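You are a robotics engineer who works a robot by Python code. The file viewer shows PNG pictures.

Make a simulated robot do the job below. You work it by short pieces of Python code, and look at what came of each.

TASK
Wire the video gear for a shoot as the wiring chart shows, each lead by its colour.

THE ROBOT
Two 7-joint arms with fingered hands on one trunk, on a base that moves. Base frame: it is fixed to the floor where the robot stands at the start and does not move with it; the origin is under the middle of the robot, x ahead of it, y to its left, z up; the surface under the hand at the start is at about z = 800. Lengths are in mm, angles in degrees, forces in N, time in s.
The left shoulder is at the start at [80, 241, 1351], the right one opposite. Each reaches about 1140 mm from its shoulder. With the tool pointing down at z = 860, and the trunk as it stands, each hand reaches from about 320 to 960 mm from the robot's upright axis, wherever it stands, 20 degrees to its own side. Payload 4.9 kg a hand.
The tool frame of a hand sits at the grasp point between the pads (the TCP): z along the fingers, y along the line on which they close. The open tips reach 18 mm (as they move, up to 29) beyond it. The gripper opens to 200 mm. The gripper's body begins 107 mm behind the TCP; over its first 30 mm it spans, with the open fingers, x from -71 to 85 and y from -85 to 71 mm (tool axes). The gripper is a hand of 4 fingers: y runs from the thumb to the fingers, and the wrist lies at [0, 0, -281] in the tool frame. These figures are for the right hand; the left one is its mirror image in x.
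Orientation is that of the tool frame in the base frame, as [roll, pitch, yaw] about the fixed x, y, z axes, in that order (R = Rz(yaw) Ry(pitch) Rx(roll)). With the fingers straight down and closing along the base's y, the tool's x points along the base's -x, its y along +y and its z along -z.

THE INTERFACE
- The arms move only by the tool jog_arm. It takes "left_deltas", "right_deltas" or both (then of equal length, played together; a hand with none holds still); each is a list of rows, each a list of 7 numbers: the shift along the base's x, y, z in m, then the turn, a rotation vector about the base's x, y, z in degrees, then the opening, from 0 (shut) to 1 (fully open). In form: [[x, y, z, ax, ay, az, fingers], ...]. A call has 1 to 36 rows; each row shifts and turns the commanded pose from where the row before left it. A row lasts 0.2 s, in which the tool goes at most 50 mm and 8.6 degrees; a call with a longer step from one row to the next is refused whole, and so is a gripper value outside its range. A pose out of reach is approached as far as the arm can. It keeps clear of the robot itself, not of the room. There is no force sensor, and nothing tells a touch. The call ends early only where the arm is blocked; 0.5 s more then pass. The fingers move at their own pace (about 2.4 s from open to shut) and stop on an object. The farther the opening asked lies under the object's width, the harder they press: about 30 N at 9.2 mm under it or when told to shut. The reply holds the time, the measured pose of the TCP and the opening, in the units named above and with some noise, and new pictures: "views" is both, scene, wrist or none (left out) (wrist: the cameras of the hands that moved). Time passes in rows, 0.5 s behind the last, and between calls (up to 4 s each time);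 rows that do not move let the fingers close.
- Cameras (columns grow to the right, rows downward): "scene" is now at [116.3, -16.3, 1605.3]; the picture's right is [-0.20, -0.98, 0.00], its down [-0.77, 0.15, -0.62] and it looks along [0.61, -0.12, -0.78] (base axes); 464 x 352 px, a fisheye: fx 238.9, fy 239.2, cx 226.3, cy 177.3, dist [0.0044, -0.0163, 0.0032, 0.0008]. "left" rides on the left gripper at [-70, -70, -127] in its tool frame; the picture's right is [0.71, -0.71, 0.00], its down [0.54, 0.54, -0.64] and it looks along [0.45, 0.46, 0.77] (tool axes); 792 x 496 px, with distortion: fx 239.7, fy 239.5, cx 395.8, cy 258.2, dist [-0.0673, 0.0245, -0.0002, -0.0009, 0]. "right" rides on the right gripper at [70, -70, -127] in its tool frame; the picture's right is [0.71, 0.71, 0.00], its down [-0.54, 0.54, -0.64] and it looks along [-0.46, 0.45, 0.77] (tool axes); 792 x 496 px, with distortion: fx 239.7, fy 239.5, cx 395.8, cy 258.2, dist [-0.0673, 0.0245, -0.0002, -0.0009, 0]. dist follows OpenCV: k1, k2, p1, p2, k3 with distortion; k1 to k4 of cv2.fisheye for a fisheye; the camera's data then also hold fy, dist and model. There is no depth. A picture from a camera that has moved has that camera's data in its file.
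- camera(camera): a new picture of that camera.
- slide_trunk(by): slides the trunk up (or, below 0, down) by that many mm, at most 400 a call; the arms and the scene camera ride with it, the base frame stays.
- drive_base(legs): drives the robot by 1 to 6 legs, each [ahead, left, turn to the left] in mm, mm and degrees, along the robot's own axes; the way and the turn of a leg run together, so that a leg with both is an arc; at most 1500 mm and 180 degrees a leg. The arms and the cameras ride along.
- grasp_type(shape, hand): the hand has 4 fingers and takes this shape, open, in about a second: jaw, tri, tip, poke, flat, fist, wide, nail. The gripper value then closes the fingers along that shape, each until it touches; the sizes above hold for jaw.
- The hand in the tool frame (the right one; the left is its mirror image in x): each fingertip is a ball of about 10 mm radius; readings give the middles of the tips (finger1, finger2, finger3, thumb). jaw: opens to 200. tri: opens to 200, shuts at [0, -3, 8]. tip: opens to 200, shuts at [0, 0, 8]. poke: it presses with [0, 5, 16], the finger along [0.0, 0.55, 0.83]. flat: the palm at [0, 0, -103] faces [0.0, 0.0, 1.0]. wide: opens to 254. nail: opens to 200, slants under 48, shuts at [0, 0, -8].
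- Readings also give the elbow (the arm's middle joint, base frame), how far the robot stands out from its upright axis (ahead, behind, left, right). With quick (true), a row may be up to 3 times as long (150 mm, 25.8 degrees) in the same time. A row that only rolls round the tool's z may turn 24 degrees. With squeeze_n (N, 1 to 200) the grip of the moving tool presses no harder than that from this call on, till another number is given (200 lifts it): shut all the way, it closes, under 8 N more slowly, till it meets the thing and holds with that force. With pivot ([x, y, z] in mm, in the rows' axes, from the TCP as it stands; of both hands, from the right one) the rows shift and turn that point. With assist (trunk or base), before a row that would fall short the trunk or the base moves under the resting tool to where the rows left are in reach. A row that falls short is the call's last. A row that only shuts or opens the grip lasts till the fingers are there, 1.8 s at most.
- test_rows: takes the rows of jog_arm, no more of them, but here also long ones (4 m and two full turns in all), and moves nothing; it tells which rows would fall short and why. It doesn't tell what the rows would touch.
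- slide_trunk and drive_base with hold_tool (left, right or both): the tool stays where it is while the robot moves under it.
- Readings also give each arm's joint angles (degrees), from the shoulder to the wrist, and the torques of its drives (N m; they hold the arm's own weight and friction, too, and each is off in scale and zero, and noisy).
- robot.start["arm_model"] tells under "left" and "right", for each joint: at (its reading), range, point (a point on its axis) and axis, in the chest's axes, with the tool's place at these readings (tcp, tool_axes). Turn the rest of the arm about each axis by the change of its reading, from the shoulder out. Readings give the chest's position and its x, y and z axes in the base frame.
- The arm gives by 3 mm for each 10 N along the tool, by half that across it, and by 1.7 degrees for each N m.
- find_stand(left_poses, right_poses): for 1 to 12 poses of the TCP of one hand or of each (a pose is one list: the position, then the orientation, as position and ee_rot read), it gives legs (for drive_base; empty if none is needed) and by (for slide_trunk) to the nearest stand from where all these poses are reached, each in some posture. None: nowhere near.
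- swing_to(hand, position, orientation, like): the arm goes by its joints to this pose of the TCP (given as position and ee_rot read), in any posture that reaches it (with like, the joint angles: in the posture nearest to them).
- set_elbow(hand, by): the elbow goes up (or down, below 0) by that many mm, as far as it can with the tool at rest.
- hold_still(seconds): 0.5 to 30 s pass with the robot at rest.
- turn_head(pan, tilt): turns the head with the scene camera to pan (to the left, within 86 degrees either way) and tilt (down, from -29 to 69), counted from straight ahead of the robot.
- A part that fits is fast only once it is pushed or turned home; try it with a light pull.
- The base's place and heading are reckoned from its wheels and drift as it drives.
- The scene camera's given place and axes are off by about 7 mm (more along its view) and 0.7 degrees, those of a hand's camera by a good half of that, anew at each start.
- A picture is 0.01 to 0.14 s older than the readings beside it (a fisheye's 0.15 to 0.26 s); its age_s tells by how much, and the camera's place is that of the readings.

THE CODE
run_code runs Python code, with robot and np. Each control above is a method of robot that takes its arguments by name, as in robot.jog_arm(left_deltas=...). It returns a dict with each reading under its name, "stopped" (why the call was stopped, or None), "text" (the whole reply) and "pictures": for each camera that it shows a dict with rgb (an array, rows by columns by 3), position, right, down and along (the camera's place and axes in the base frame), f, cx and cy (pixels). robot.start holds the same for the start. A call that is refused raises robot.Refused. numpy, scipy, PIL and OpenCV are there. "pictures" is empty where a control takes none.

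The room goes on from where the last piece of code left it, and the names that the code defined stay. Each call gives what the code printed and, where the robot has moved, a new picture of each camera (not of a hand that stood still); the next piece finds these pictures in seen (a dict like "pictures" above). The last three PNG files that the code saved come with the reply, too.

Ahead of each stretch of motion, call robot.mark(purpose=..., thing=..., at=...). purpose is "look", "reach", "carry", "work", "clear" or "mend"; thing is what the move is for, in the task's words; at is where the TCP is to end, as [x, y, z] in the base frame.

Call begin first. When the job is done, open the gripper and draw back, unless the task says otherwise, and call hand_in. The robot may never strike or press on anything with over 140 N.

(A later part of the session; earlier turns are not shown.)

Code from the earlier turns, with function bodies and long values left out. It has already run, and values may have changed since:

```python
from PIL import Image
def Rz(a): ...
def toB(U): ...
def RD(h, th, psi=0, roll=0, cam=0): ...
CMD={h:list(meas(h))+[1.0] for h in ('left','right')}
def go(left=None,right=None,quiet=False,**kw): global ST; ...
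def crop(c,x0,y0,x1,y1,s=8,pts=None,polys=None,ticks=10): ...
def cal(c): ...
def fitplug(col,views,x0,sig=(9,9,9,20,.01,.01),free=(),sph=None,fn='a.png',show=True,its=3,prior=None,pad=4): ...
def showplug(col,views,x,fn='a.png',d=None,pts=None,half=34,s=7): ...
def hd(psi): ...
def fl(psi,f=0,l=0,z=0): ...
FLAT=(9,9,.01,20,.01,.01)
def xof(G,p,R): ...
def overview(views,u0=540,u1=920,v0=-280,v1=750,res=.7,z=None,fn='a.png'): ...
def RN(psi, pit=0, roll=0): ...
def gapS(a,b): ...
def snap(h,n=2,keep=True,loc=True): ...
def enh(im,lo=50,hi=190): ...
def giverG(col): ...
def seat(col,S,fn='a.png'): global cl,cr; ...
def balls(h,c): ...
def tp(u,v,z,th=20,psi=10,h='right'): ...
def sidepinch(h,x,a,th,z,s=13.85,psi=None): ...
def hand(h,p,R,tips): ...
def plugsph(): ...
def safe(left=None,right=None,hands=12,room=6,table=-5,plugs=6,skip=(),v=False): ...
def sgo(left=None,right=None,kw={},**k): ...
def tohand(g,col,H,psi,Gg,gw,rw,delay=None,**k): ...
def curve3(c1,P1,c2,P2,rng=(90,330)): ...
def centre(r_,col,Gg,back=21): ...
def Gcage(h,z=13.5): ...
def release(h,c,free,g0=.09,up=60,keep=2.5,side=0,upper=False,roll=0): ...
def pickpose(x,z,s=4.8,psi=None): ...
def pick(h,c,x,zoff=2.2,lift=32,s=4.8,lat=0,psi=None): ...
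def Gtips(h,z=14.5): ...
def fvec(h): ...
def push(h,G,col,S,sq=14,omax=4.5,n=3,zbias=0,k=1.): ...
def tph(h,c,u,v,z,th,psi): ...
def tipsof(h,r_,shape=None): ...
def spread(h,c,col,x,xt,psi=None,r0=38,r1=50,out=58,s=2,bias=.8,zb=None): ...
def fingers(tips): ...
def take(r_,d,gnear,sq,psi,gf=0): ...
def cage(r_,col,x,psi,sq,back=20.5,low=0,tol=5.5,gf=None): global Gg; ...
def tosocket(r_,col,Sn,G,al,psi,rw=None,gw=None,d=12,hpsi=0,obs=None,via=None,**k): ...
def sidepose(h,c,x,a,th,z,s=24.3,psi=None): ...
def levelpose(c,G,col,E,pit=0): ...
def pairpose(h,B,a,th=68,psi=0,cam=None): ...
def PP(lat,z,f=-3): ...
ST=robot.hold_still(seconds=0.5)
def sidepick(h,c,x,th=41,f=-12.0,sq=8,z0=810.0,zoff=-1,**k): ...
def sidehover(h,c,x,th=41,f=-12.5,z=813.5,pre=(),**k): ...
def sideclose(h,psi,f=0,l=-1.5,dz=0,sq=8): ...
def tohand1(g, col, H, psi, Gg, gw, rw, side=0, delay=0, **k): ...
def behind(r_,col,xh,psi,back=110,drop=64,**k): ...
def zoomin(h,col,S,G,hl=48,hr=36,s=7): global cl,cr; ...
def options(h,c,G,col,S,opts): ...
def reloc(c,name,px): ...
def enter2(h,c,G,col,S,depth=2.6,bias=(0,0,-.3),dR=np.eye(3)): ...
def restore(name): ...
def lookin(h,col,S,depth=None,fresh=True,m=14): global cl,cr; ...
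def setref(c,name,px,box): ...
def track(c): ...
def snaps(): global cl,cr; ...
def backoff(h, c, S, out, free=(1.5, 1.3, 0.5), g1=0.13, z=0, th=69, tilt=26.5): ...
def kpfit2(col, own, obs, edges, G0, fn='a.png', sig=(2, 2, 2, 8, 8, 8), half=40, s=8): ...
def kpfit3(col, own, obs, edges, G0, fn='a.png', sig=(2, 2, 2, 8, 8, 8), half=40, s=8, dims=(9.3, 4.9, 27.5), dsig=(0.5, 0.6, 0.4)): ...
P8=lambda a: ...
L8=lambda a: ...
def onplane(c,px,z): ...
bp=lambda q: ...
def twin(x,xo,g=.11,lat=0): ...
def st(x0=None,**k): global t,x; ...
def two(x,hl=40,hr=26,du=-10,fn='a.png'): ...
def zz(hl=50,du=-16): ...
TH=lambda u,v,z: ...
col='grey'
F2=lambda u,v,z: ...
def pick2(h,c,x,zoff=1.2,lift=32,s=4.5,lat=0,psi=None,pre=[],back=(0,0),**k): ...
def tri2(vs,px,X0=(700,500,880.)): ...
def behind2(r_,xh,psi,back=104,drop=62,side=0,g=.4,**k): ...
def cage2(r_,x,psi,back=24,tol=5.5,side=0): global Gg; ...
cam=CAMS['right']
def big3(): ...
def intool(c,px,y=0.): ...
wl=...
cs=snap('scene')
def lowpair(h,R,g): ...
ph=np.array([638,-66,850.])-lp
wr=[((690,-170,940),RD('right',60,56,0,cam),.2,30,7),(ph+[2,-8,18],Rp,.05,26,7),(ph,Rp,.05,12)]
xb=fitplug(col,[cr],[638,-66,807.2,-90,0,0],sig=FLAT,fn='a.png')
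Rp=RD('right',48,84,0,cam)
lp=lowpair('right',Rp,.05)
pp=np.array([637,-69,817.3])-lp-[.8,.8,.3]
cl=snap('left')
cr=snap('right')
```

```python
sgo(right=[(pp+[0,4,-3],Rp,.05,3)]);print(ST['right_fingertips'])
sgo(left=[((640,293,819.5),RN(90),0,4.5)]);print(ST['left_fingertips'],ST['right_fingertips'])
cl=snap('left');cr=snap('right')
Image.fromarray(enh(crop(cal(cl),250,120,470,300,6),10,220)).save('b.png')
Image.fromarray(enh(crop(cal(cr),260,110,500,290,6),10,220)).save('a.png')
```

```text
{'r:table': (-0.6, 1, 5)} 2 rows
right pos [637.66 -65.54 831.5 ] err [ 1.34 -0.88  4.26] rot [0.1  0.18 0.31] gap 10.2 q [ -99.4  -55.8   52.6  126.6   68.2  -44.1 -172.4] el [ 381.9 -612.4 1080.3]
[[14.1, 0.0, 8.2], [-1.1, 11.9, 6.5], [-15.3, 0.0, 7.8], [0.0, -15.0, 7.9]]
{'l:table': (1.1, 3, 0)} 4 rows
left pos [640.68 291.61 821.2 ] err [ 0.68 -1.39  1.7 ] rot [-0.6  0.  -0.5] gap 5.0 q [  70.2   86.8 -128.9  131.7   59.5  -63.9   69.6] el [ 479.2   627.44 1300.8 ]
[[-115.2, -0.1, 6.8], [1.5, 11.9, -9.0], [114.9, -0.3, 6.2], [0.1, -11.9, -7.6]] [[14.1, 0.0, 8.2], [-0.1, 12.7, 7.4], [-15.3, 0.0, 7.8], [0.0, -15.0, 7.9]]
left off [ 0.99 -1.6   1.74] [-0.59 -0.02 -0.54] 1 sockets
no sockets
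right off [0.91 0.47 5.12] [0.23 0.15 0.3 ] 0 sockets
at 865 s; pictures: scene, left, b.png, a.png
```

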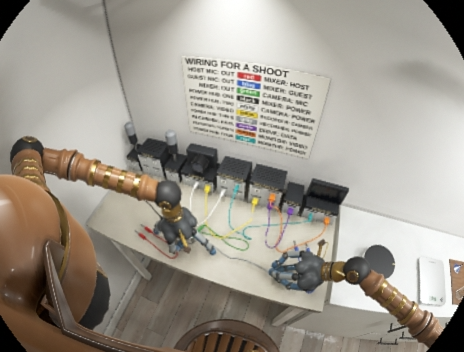

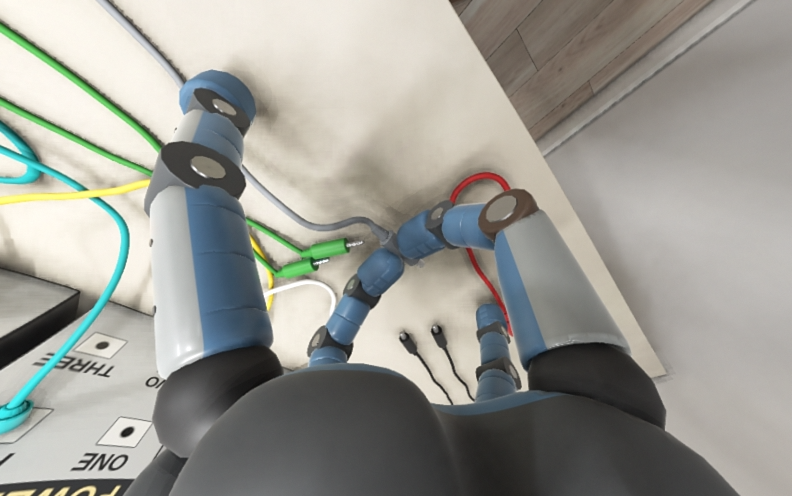

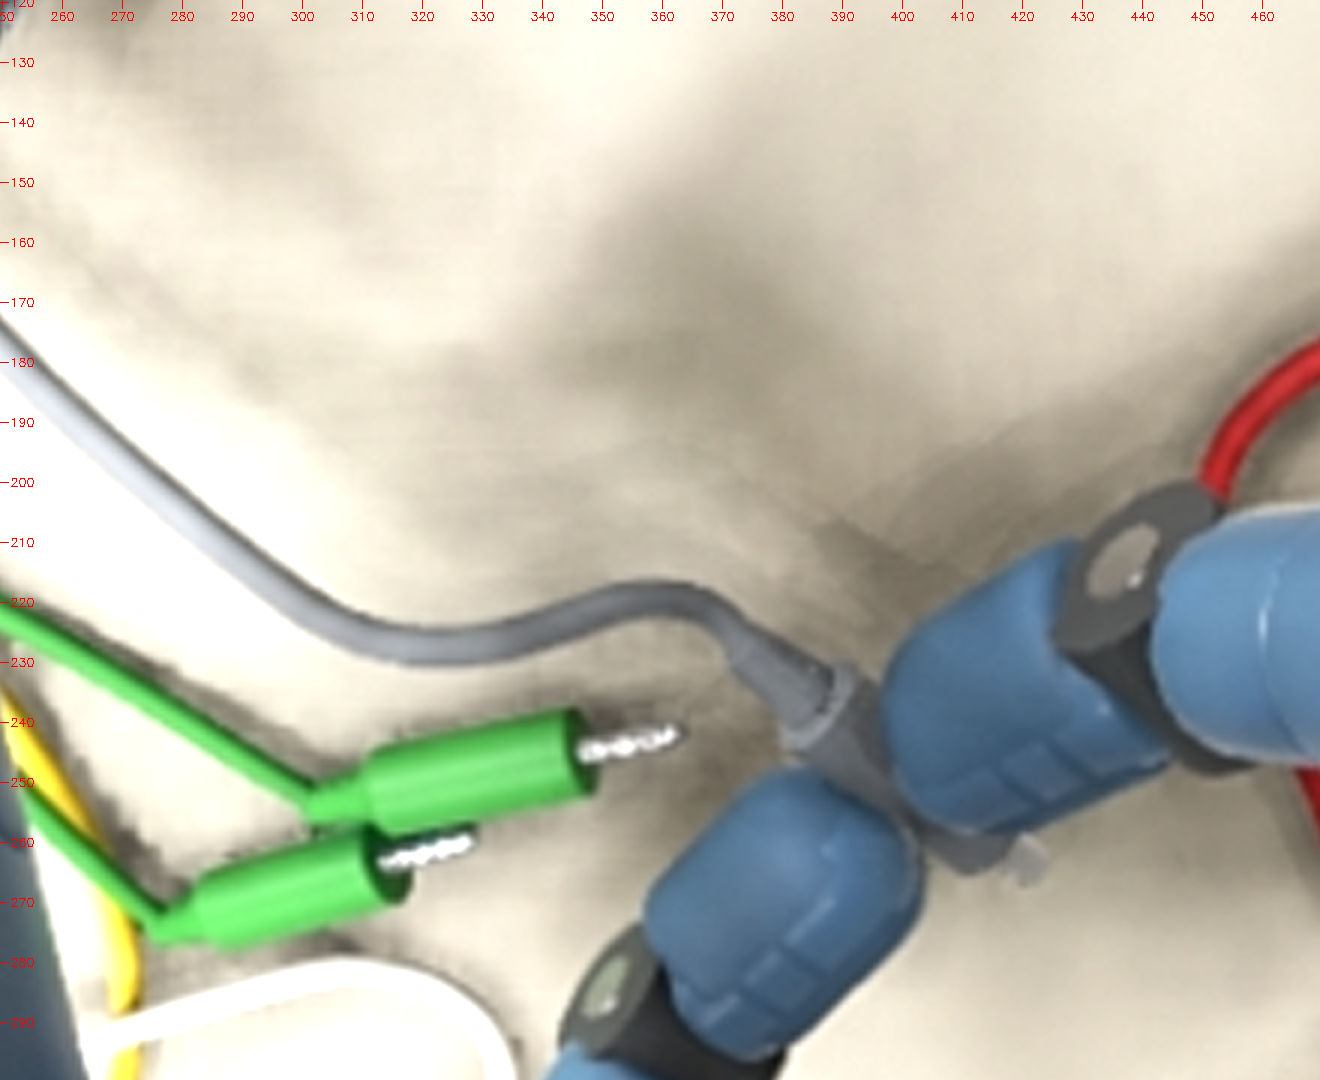

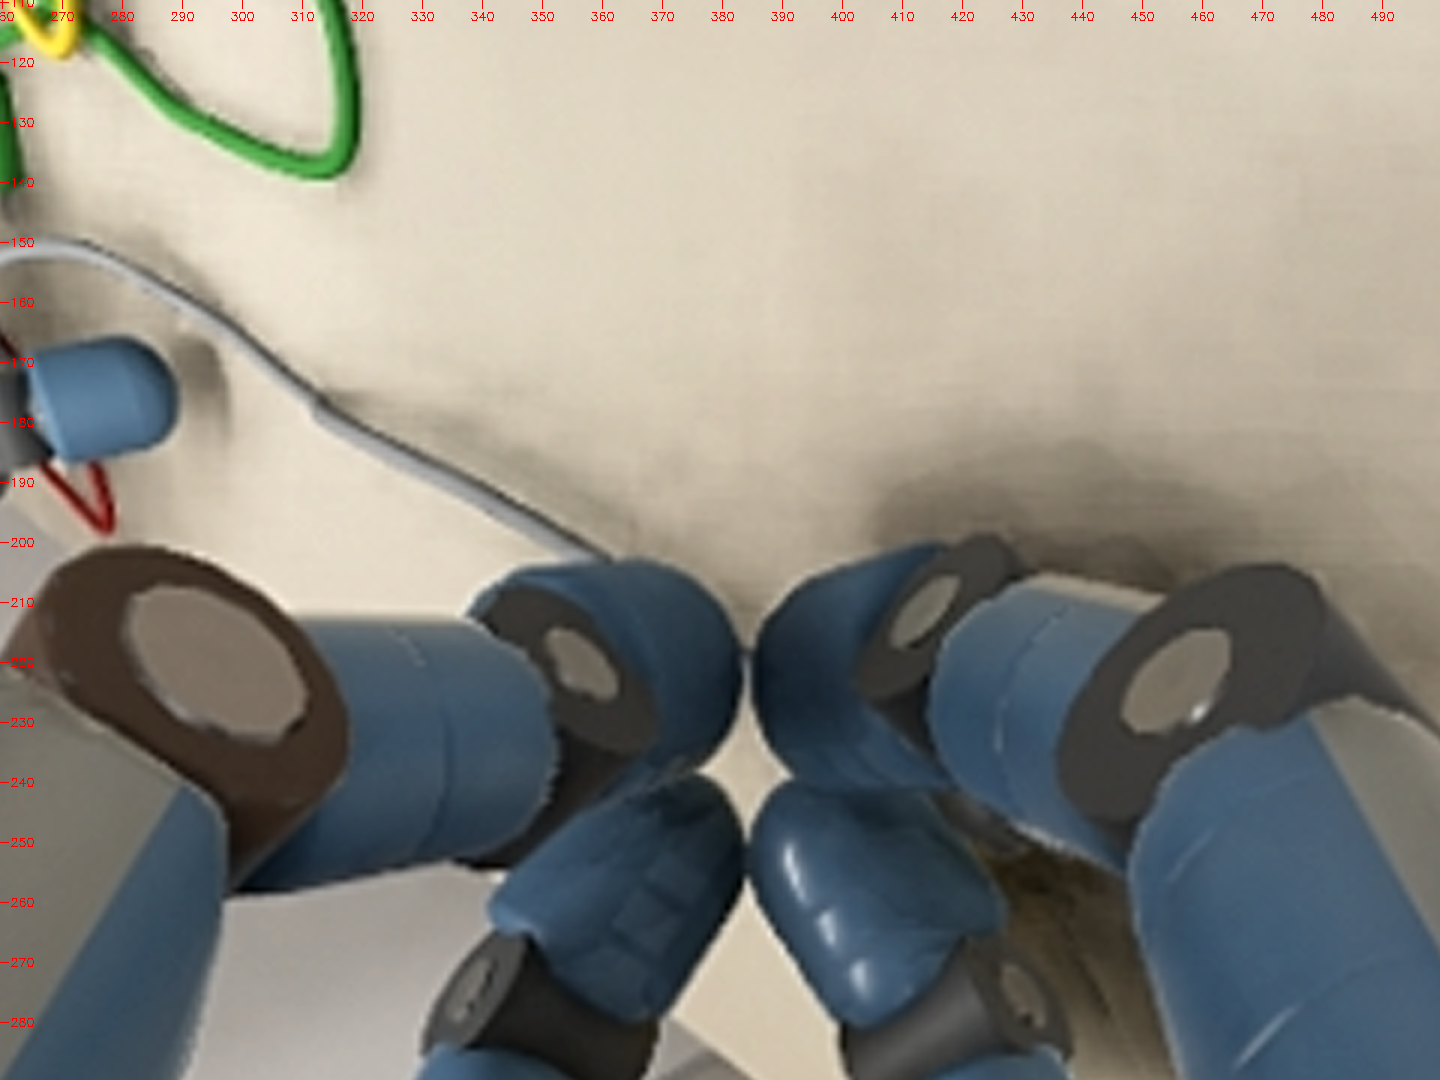

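```python
sgo(left=[((648,302,818),RN(90),0,3.5)])
robot.mark(purpose='mend',thing='grey plug, laid down for a fresh grip',at=toB(np.array([648,304,826.])).tolist())
wl=[((648,299,817.5),RN(90),0,3),(None,None,.11),((648,304,826),RN(90),.11,5)]
wr=[(None,None,None)]*2+[(pp+[0,-2,14],Rp,.05,9),((655,-95,900),RD('right',60,74,0,cam),.3,26,7),((690,-110,950),RD('right',72,62,0,cam),.4,26,7)]
sgo(left=wl,right=wr,kw=dict(squeeze_n=200));cl=snap('left');cr=snap('right')
xa=fitplug(col,[cl],[648,300,807.2,88,0,0],sig=FLAT,fn='a.png');print(xa,ST['left_fingertips'])
overview([cl,cr],u0=540,u1=760,v0=-120,v1=380,res=.35,fn='b.png');
```

```text
{'l:table': (-0.4, 3, 0)} 4 rows
left pos [648.33 301.42 820.3 ] err [ 0.33 -0.58  2.3 ] rot [-0.7  0.1 -0. ] gap 5.0 q [  70.6   87.1 -128.6  130.2   60.7  -63.2   68. ] el [ 479.83  626.19 1303.1 ]
{'l:table': (-0.9, 1, 0), 'r:table': (-0.6, 1, 5)} 11 rows
left pos [647.42 302.75 827.1 ] err [-0.58 -1.25  1.1 ] rot [-0.7  0.1 -0. ] gap 20.7 q [  71.1   87.9 -128.   131.1   61.5  -63.4   67.8] el [ 475.66  628.48 1309.4 ]
right pos [ 689.94 -109.65  951.2 ] err [-0.06  0.35  1.2 ] rot [ 0.07 -0.01  0.22] gap 79.0 q [ -90.6  -67.2   46.4  132.8   80.2   -7.6 -173.6] el [ 326.96 -666.84 1152.5 ]
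left off [-0.19 -1.34  1.39] [-0.59  0.1  -0.02] 2 sockets
right off [0.48 0.64 0.14] [ 0.08 -0.02  0.22] 2 sockets
[647.6  301.5  807.2   80.77   0.     0.  ] [[-145.5, 0.4, -13.5], [-0.5, 20.5, -7.4], [141.2, -0.1, -9.6], [-0.2, -20.0, -8.0]]
at 870 s; pictures: scene, right, left, a.png, b.png
```

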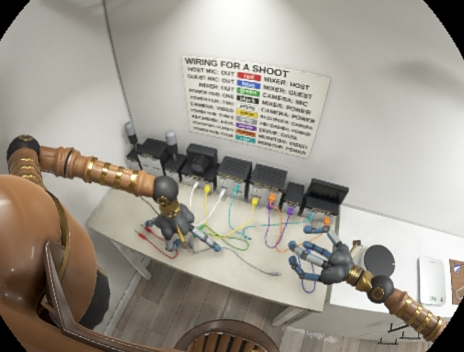

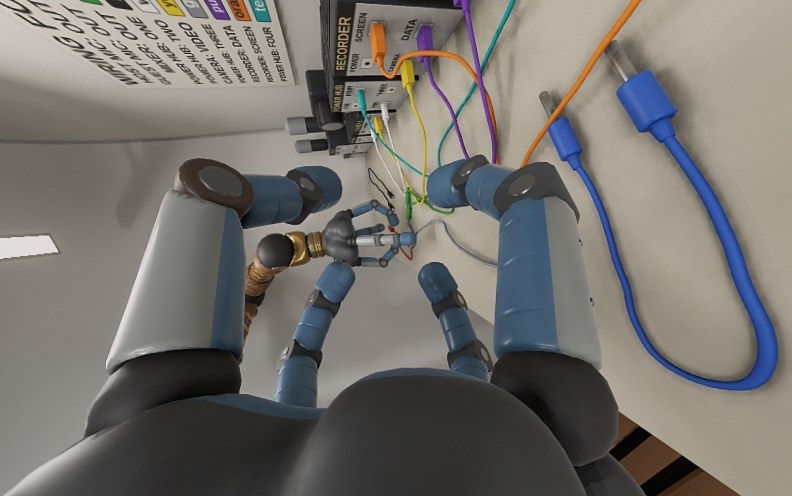

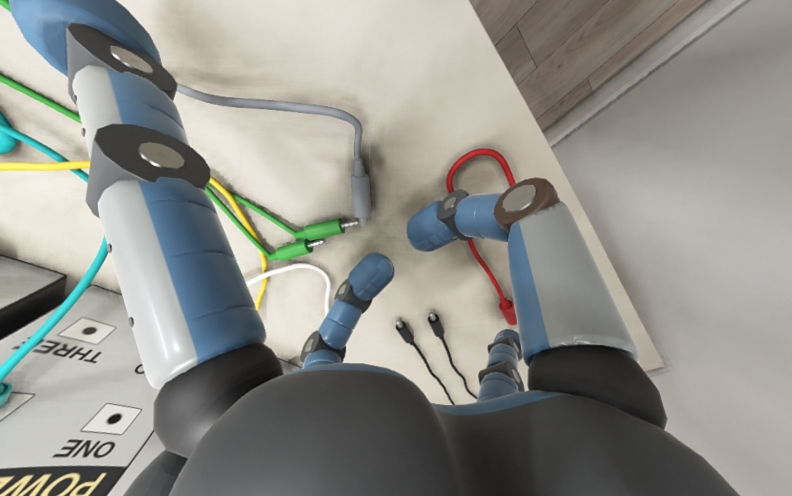

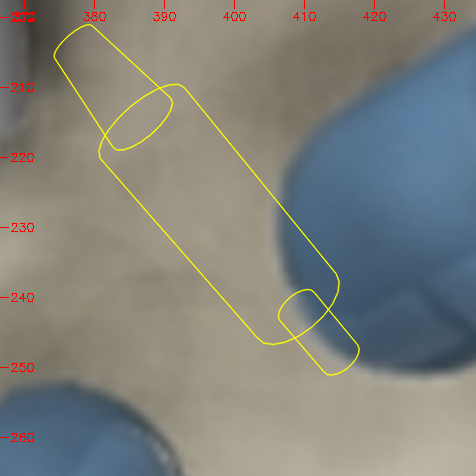

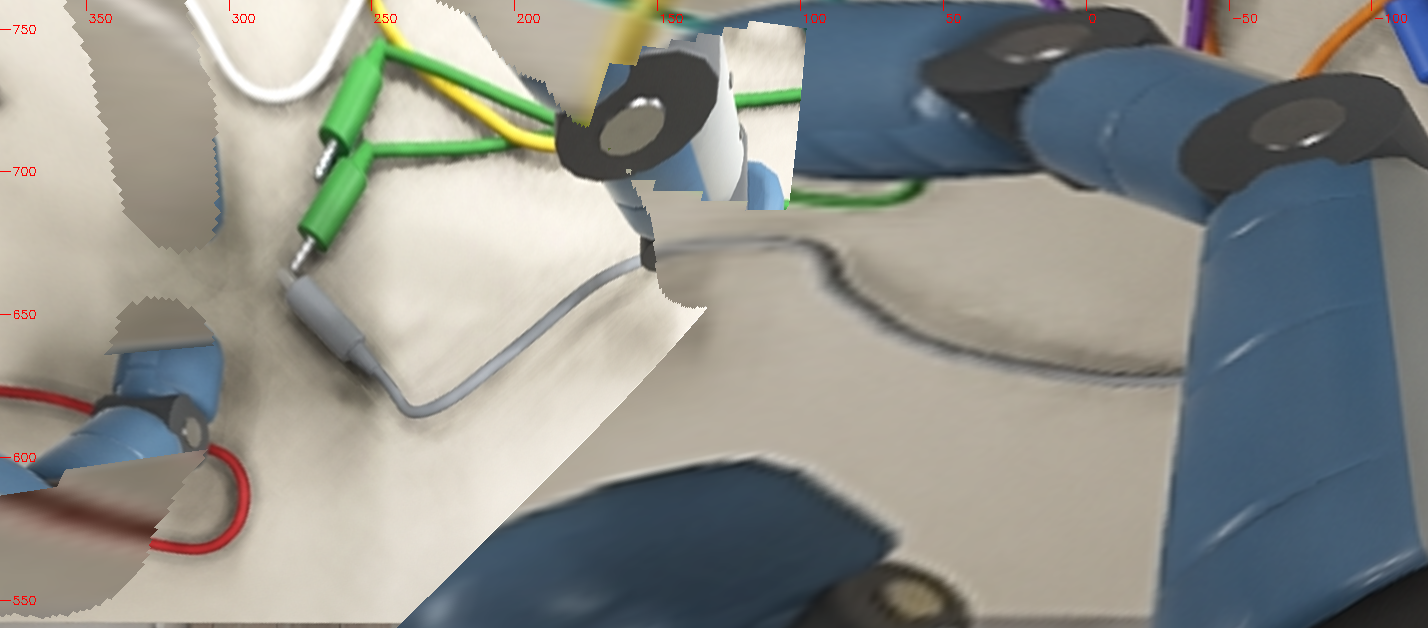

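```python
cl=snap('left',4);cr=snap('right',4)
xa=fitplug(col,[cl],[648,268,807.2,46,0,0],sig=FLAT,fn='a.png');print(xa)
xg=fitplug('green',[cl],[688,263,807.2,150,0,0],sig=FLAT,show=False);print(xg)
for ps,g_,lat in ((45,.11,0),(35,.1,2),(28,.1,2),(25,.09,1)):
    pk,Rk=pickpose(xa,801.7,4.5,ps);Hs=hand('left',pk+fl(xa[3],0,lat),Rk,tipsof('left',10+100*g_))
    P=np.array([[*(xg[:3]+hd(xg[3])*d_),5.5] for d_ in (-13,-6,0,6,11)]+[[*(xg[:3]+hd(xg[3])*d_),1.8] for d_ in (16,20,24,27)])
    Pa=np.array([[*(xa[:3]+hd(xa[3])*d_),5.5] for d_ in range(-12,13,2)])
    print(ps,gapS(Hs,P)[0],gapS(Hs,Pa)[0],(pk+tipsof('left',10+100*g_)@Rk.T).round().tolist())
Image.fromarray(enh(crop(cal(cr),385,195,465,275,13,ticks=5),20,200)).save('b.png')
Image.fromarray(enh(crop(cal(cl),290,90,410,260,7),20,200)).save('c.png')
```

```text
left off [-0.19 -1.34  1.39] [-0.59  0.1  -0.02] 2 sockets
right off [0.49 0.64 0.14] [ 0.08 -0.02  0.22] 2 sockets
[647.56 265.4  807.2   43.33  -0.     0.  ]
[688.63 261.89 807.2  148.99  -0.    -0.  ]
45 -0.7 5.6 [[552.0, 169.0, 813.0], [669.0, 257.0, 810.0], [757.0, 374.0, 813.0], [640.0, 287.0, 810.0]]
35 2.9 2.5 [[536.0, 189.0, 813.0], [666.0, 255.0, 810.0], [773.0, 355.0, 813.0], [643.0, 288.0, 810.0]]
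28 5.3 2.0 [[526.0, 204.0, 813.0], [664.0, 254.0, 810.0], [782.0, 340.0, 813.0], [645.0, 289.0, 810.0]]
25 6.0 1.7 [[523.0, 211.0, 813.0], [662.0, 255.0, 810.0], [786.0, 333.0, 813.0], [646.0, 289.0, 810.0]]
at 870 s; pictures: a.png, b.png, c.png
```

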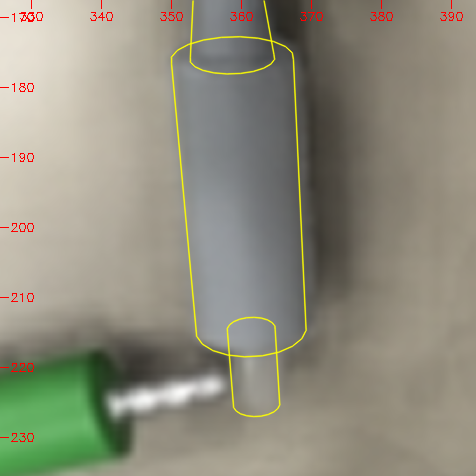

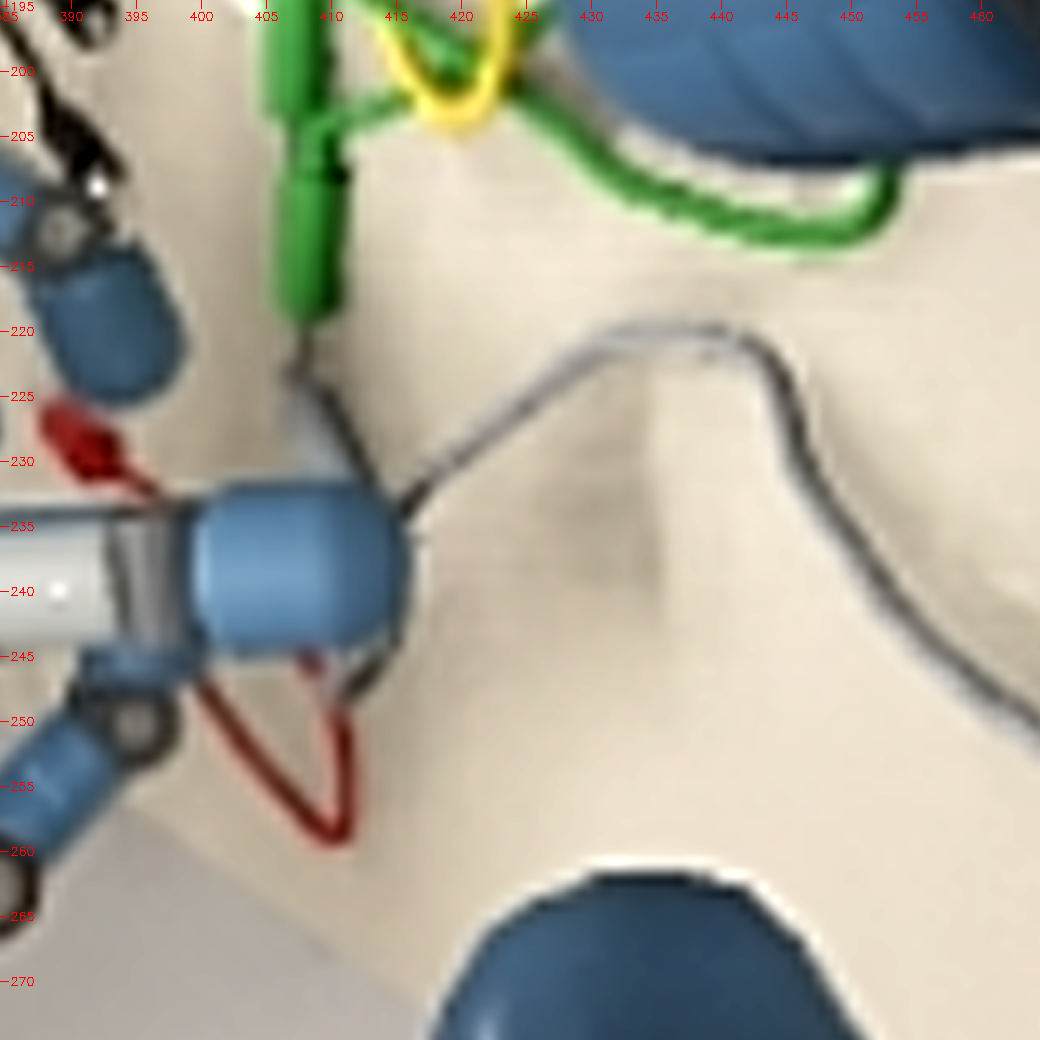

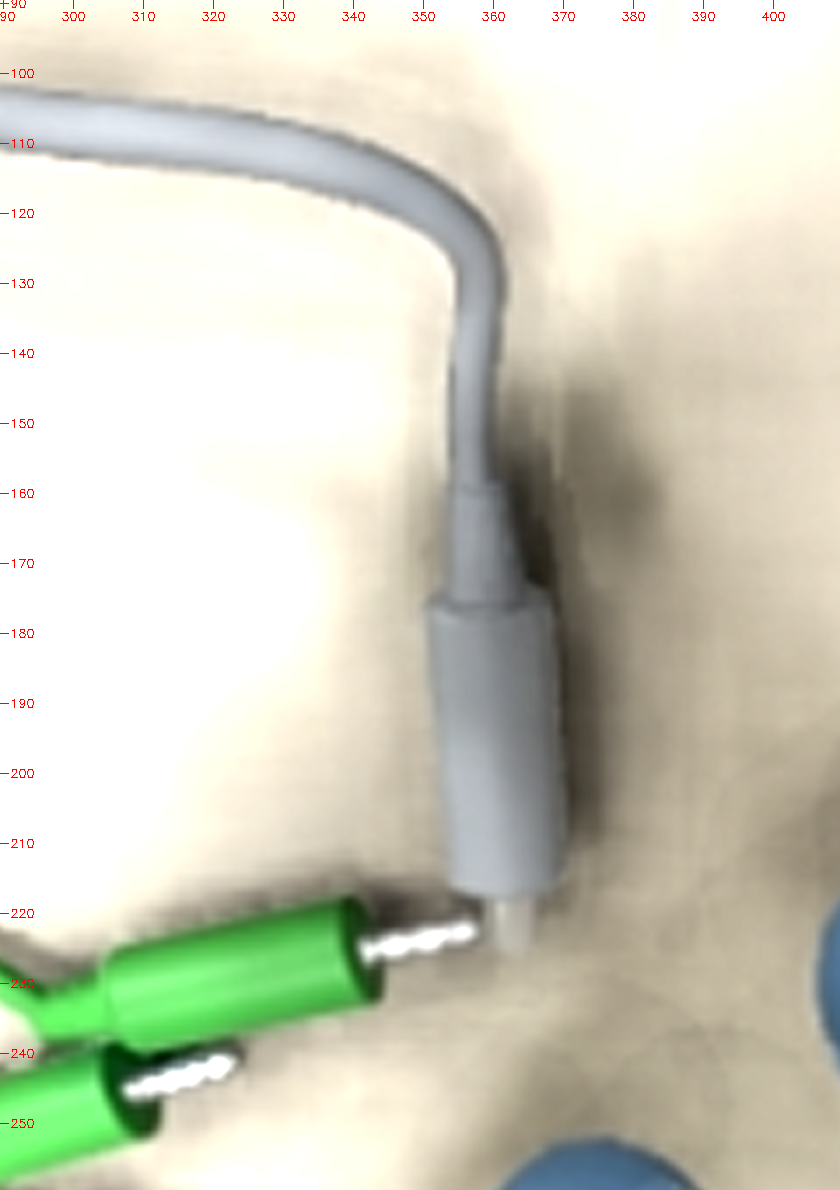

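```python
pk,Rk=pickpose(xa,801.7,4.8,39)
gp=pick2('left',cl,xa,s=4.8,lat=1.3,psi=39,pre=[((648,298,842),RN(86),.1,14,6),(pk+[0,4,38],RN(46),.1,14,8.3)])
cl=snap('left');Gg=giverG(col);showplug(col,[cl],xof(Gg,*cl['tcp']),fn='b.png',half=45,s=10)
```

```text
{'l:table': (-3.2, 11, 18)} 12 rows
gap 4.4 [[-120.1, 0.9, 4.0], [0.1, 11.9, -8.5], [126.1, -0.5, 2.1], [-0.5, -12.0, -8.1]]
left off [ 0.51 -0.44  1.8 ] [-0.19  0.43  0.01] 2 sockets
at 875 s; pictures: scene, left, b.png
```

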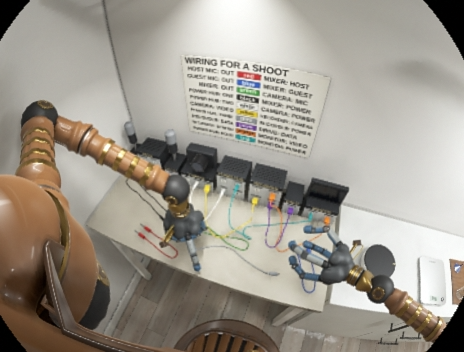

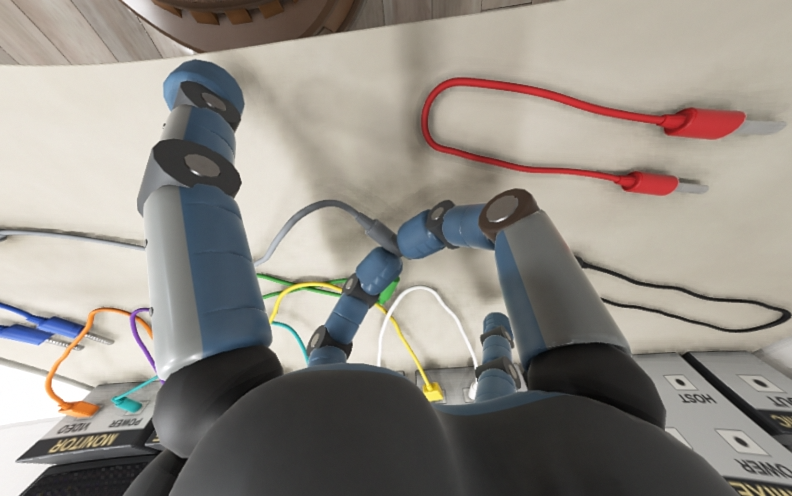

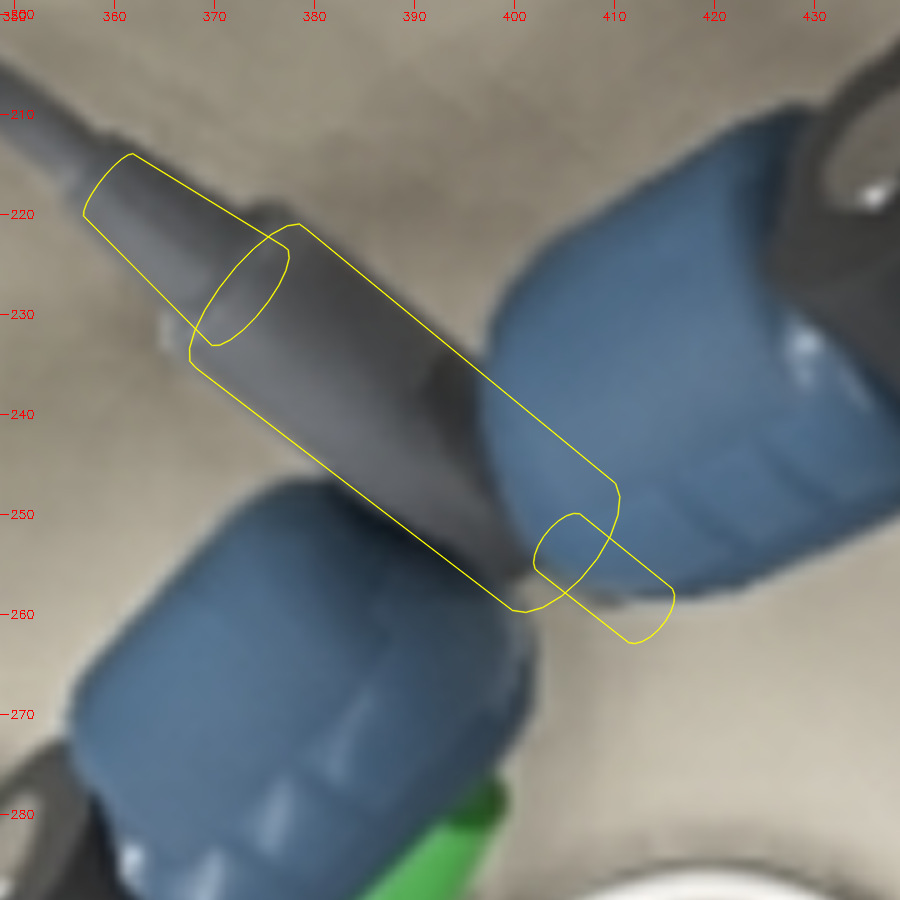

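```python
Gg=(np.array([-11,0,-2.8]),np.diag([1.,-1,-1]));H=np.array([735,165,1010.]);psi=45;p=CMD['left'][0]
gw=[(p+[4,-14,45],RN(46,0),0,16,5),((700,205,970),RN(50,-4),0,24,5)]
rw=[((700,-40,965),RD('right',75,50,0,cam),.4,22,5)]
xh=tohand1('left',col,H,psi,Gg,gw,rw,side=85,delay=3,hands=10);print(xh,ST['right_joint angles'])
showplug(col,[cl,cr],xh,'a.png',half=36,s=9)
Image.fromarray(cl['rgb']).resize((1584,992),Image.BICUBIC).save('b.png')
Image.fromarray(cr['rgb']).resize((1584,992),Image.BICUBIC).save('c.png')
```

```text
{} 13 rows
left off [ 1.03 -0.7   0.73] [-0.55  0.24 -0.18] 5 sockets
right off [ 0.43  1.91 -0.32] [ 0.03 -0.2  -0.12] 3 sockets
3.5
[ 736.03  164.37 1010.83   44.76  -15.56   -0.23] [-56.7, -30.0, 21.6, 135.8, 18.8, -31.2, -142.8]
at 878 s; pictures: scene, right, left, a.png, b.png, c.png
```

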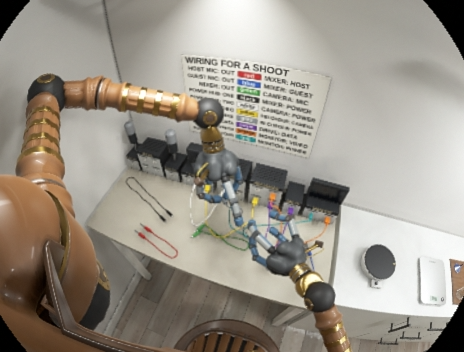

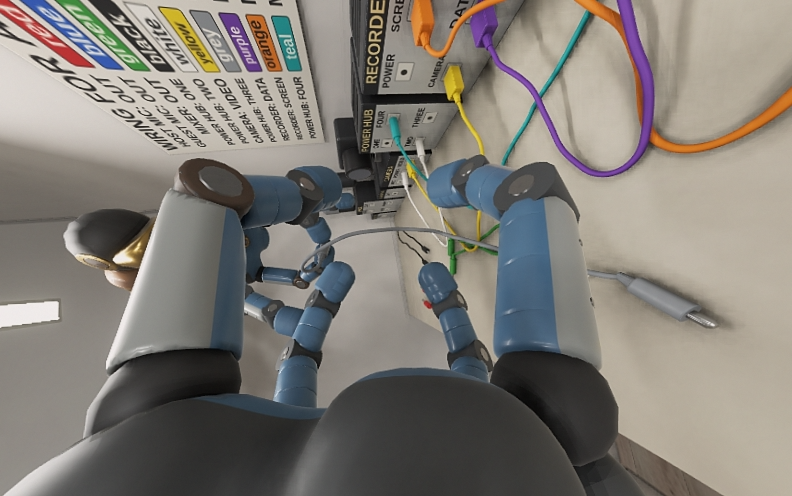

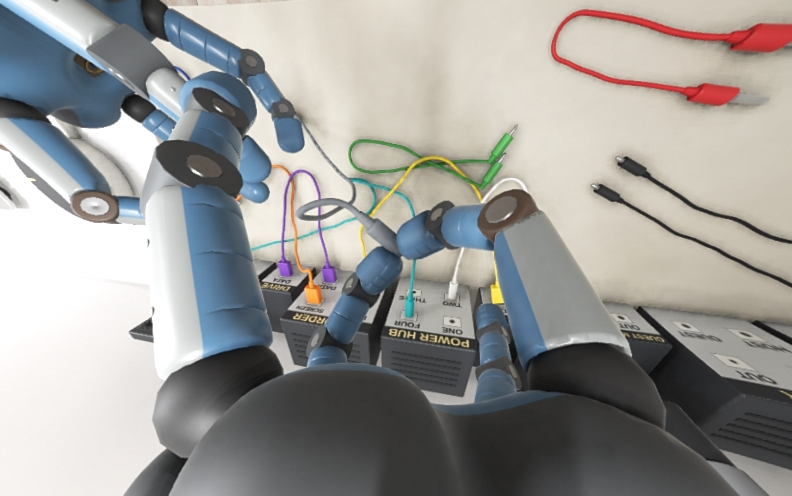

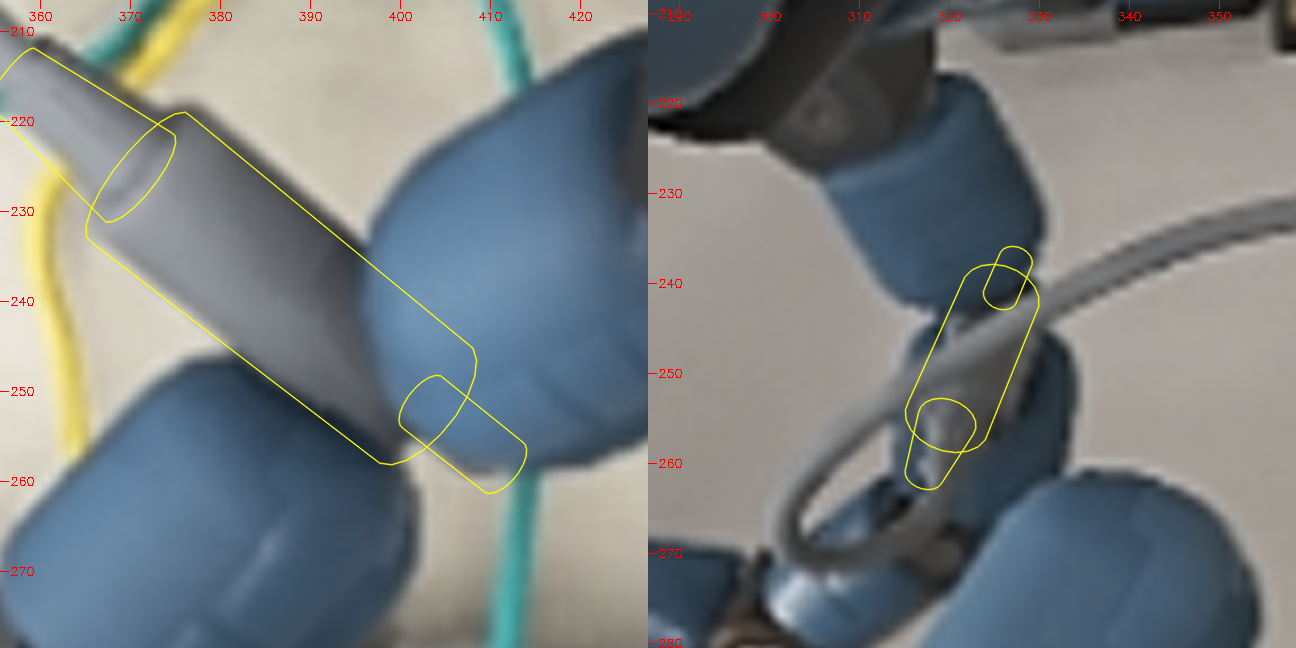

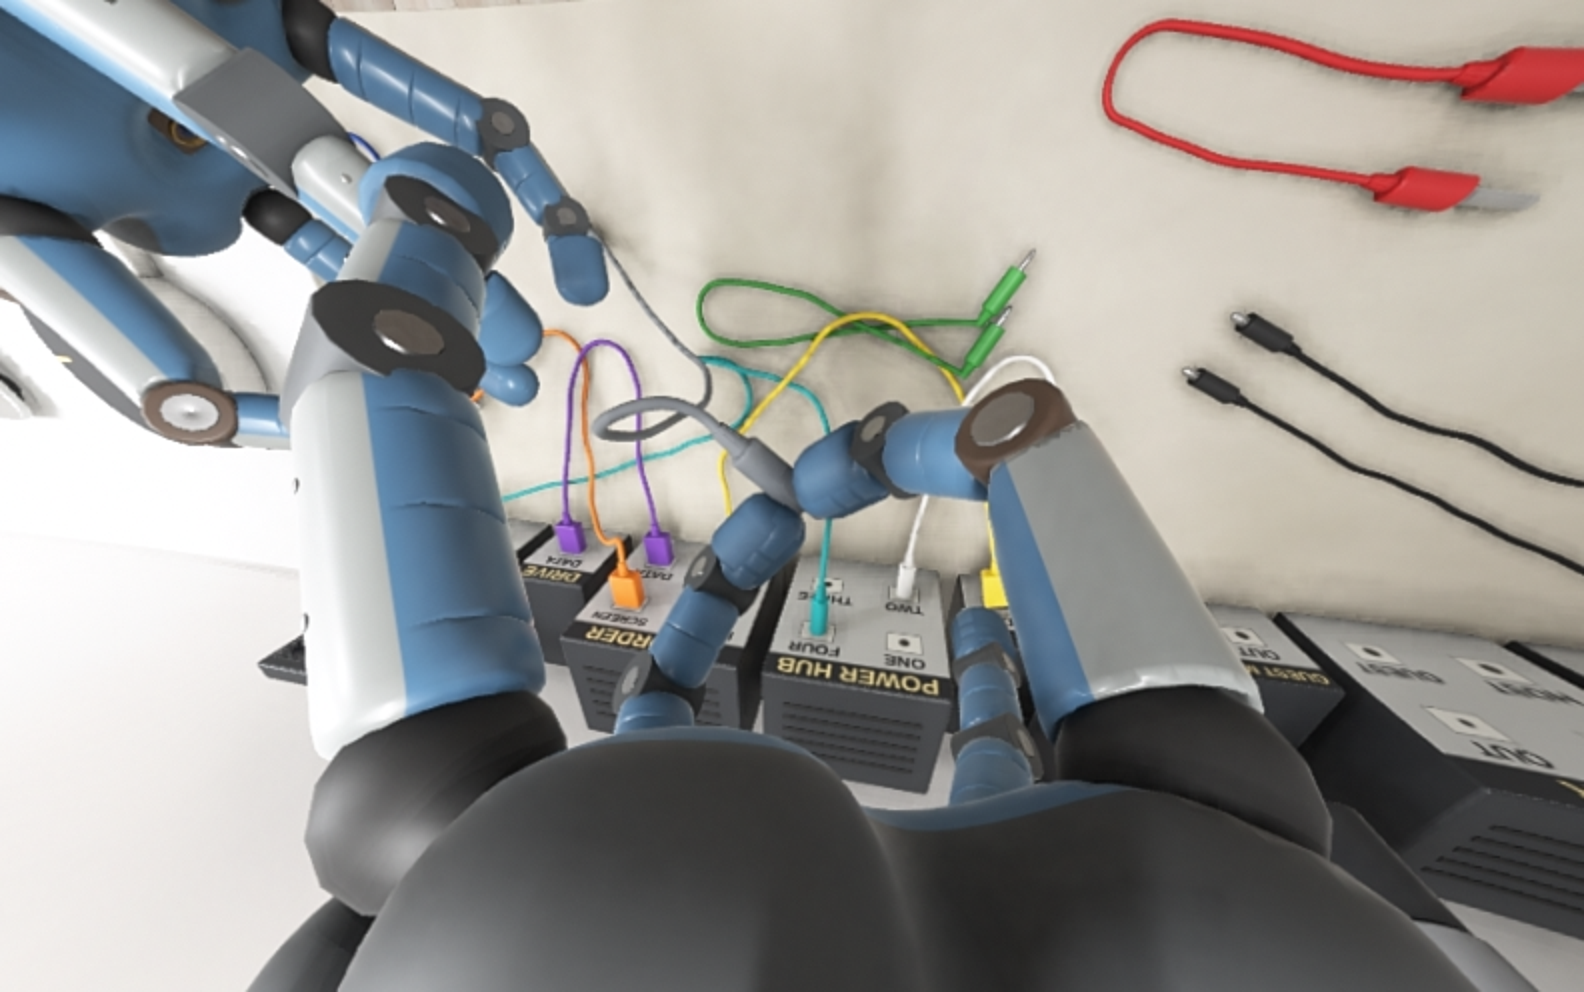

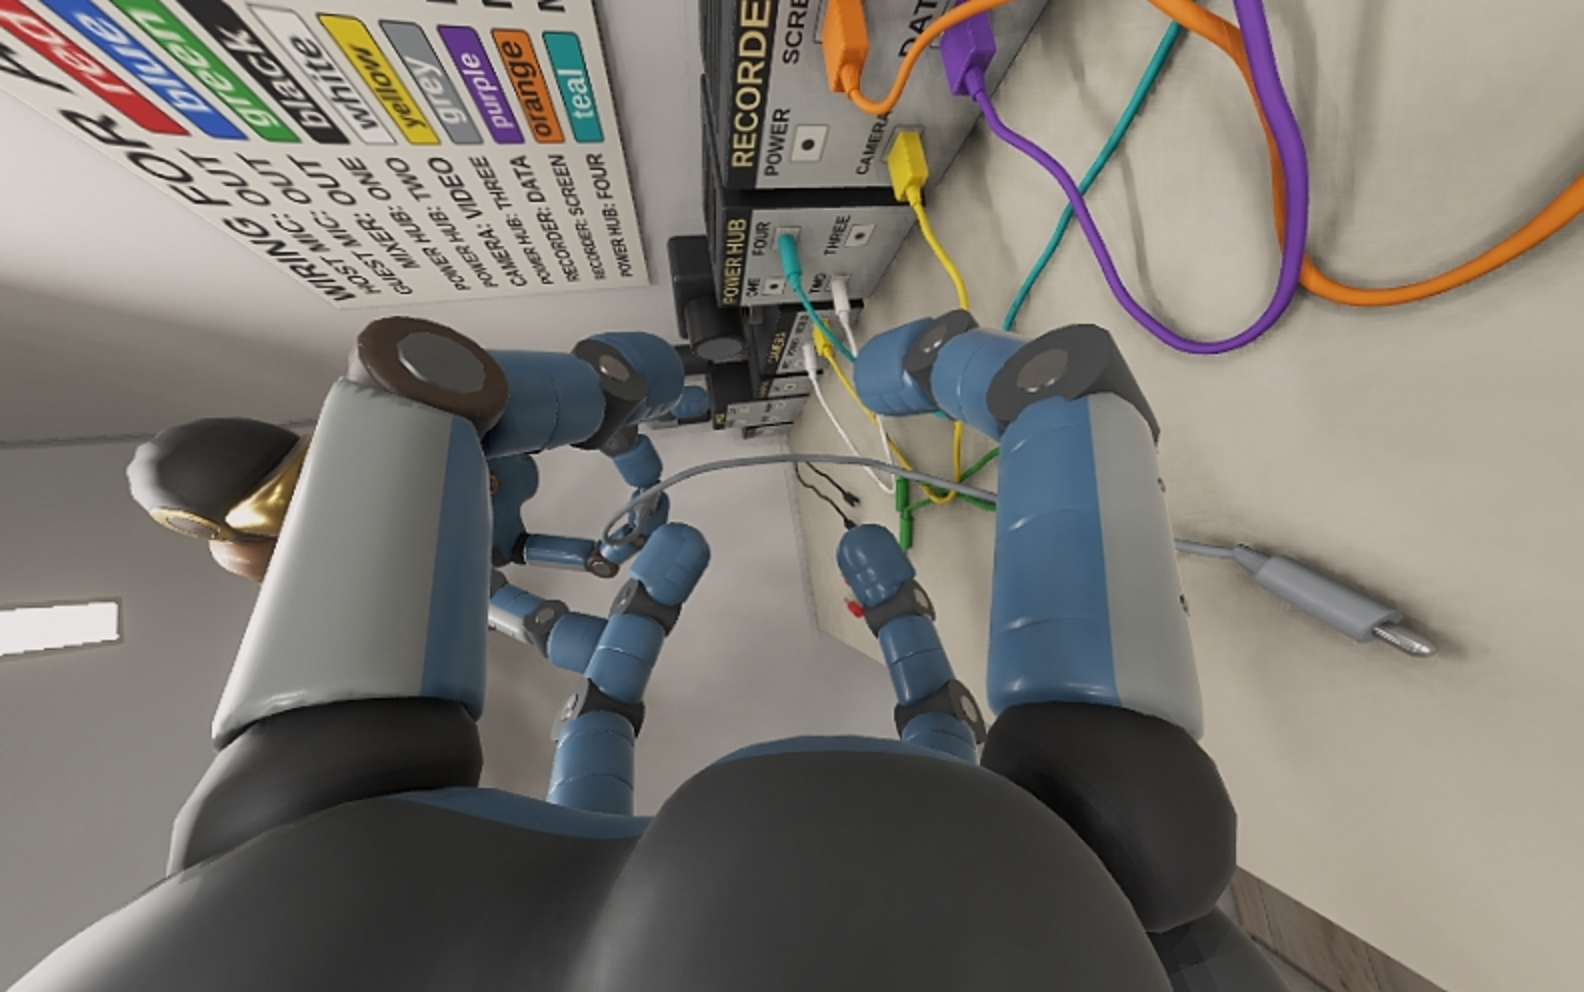

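```python
Image.fromarray(enh(crop(cal(cl),285,110,425,275,7),10,230)).save('a.png')
Image.fromarray(enh(crop(cal(cr),290,210,380,290,13,ticks=5),10,180)).save('b.png')
PL=[(356,211),(345,204),(333,201),(320,202),(308,206),(300,211),(300,216),(308,218),(320,217),(335,211),(347,204),(353,196),(353,186),(345,174),(330,160),(315,140),(303,122)]
PRt=[(320,264),(315,269),(308,271),(303,268),(304,262),(312,253),(328,243),(350,234),(380,229),(410,228),(440,232),(470,240),(497,249),(590,273),(618,276)]
Y=curve3(cr,PRt,cl,PL,rng=(90,330));print(np.c_[(Y[:,:3]-xh[:3])@Rz(psi),Y[:,3]].round(1))
Y2=curve3(cl,PL,cr,PRt,rng=(90,380));print(np.c_[(Y2[:,:3]-xh[:3])@Rz(psi),Y2[:,3]].round(1))
xb=fitplug(col,[cr],[*onplane(cr,(662,299),807),807.2,-110,0,0],sig=FLAT,show=False);print(xb)
```

```text
[[ -42.5  -10.7    1.4    0.1]
 [ -32.4    3.8    9.8    0.2]
 [ -39.6   -1.    16.2    0.2]
 [ -46.3  -11.9   18.6    0.1]
 [ -38.8  -13.6   17.5    0.1]
 [ -48.4  -31.     5.2    1.2]
 [ -47.3  -39.5  -11.9    0.1]
 [ -58.4  -53.9  -34.1    0.1]
 [ -56.   -53.5  -62.8    0. ]
 [ -42.3  -40.8  -97.2    0.2]
 [ -60.2  -43.3 -123.6    0.2]
 [ -89.1  -50.7 -140.8    0.1]
 [-111.3  -54.5 -154.3    0.1]
 [-163.2  -64.2 -196.3    0.5]
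 [-172.3  -66.5 -210.3    4.2]]
[[ -27.6  -34.5  -64.2    0.1]
 [ -32.4    5.1   17.     0. ]
 [ -38.5   -0.4   14.3    0. ]
 [ -56.3  -53.8  -62.8    0.1]
 [ -58.8  -54.6  -45.6    0.1]
 [ -48.4  -19.7   15.8    0.1]
 [ -51.1  -39.3   -7.     0. ]
 [ -46.8  -38.9  -11.2    0.1]
 [ -42.9  -40.9  -25.8    0. ]
 [ -33.4   -0.    21.1    0.1]
 [ -31.8    5.3   15.7    0.1]
 [ -40.9  -40.2  -94.1    0.1]
 [ -49.4  -40.3 -112.     0.2]
 [ -66.5  -44.5 -128.7    0.1]
 [ -91.9  -51.5 -142.1    0.2]
 [-126.4  -57.4 -165.4    0.6]
 [-161.3  -63.2 -192.6    1.8]]
[ 648.97  -28.4   807.2  -125.77    0.      0.  ]
at 878 s; pictures: a.png, b.png
```

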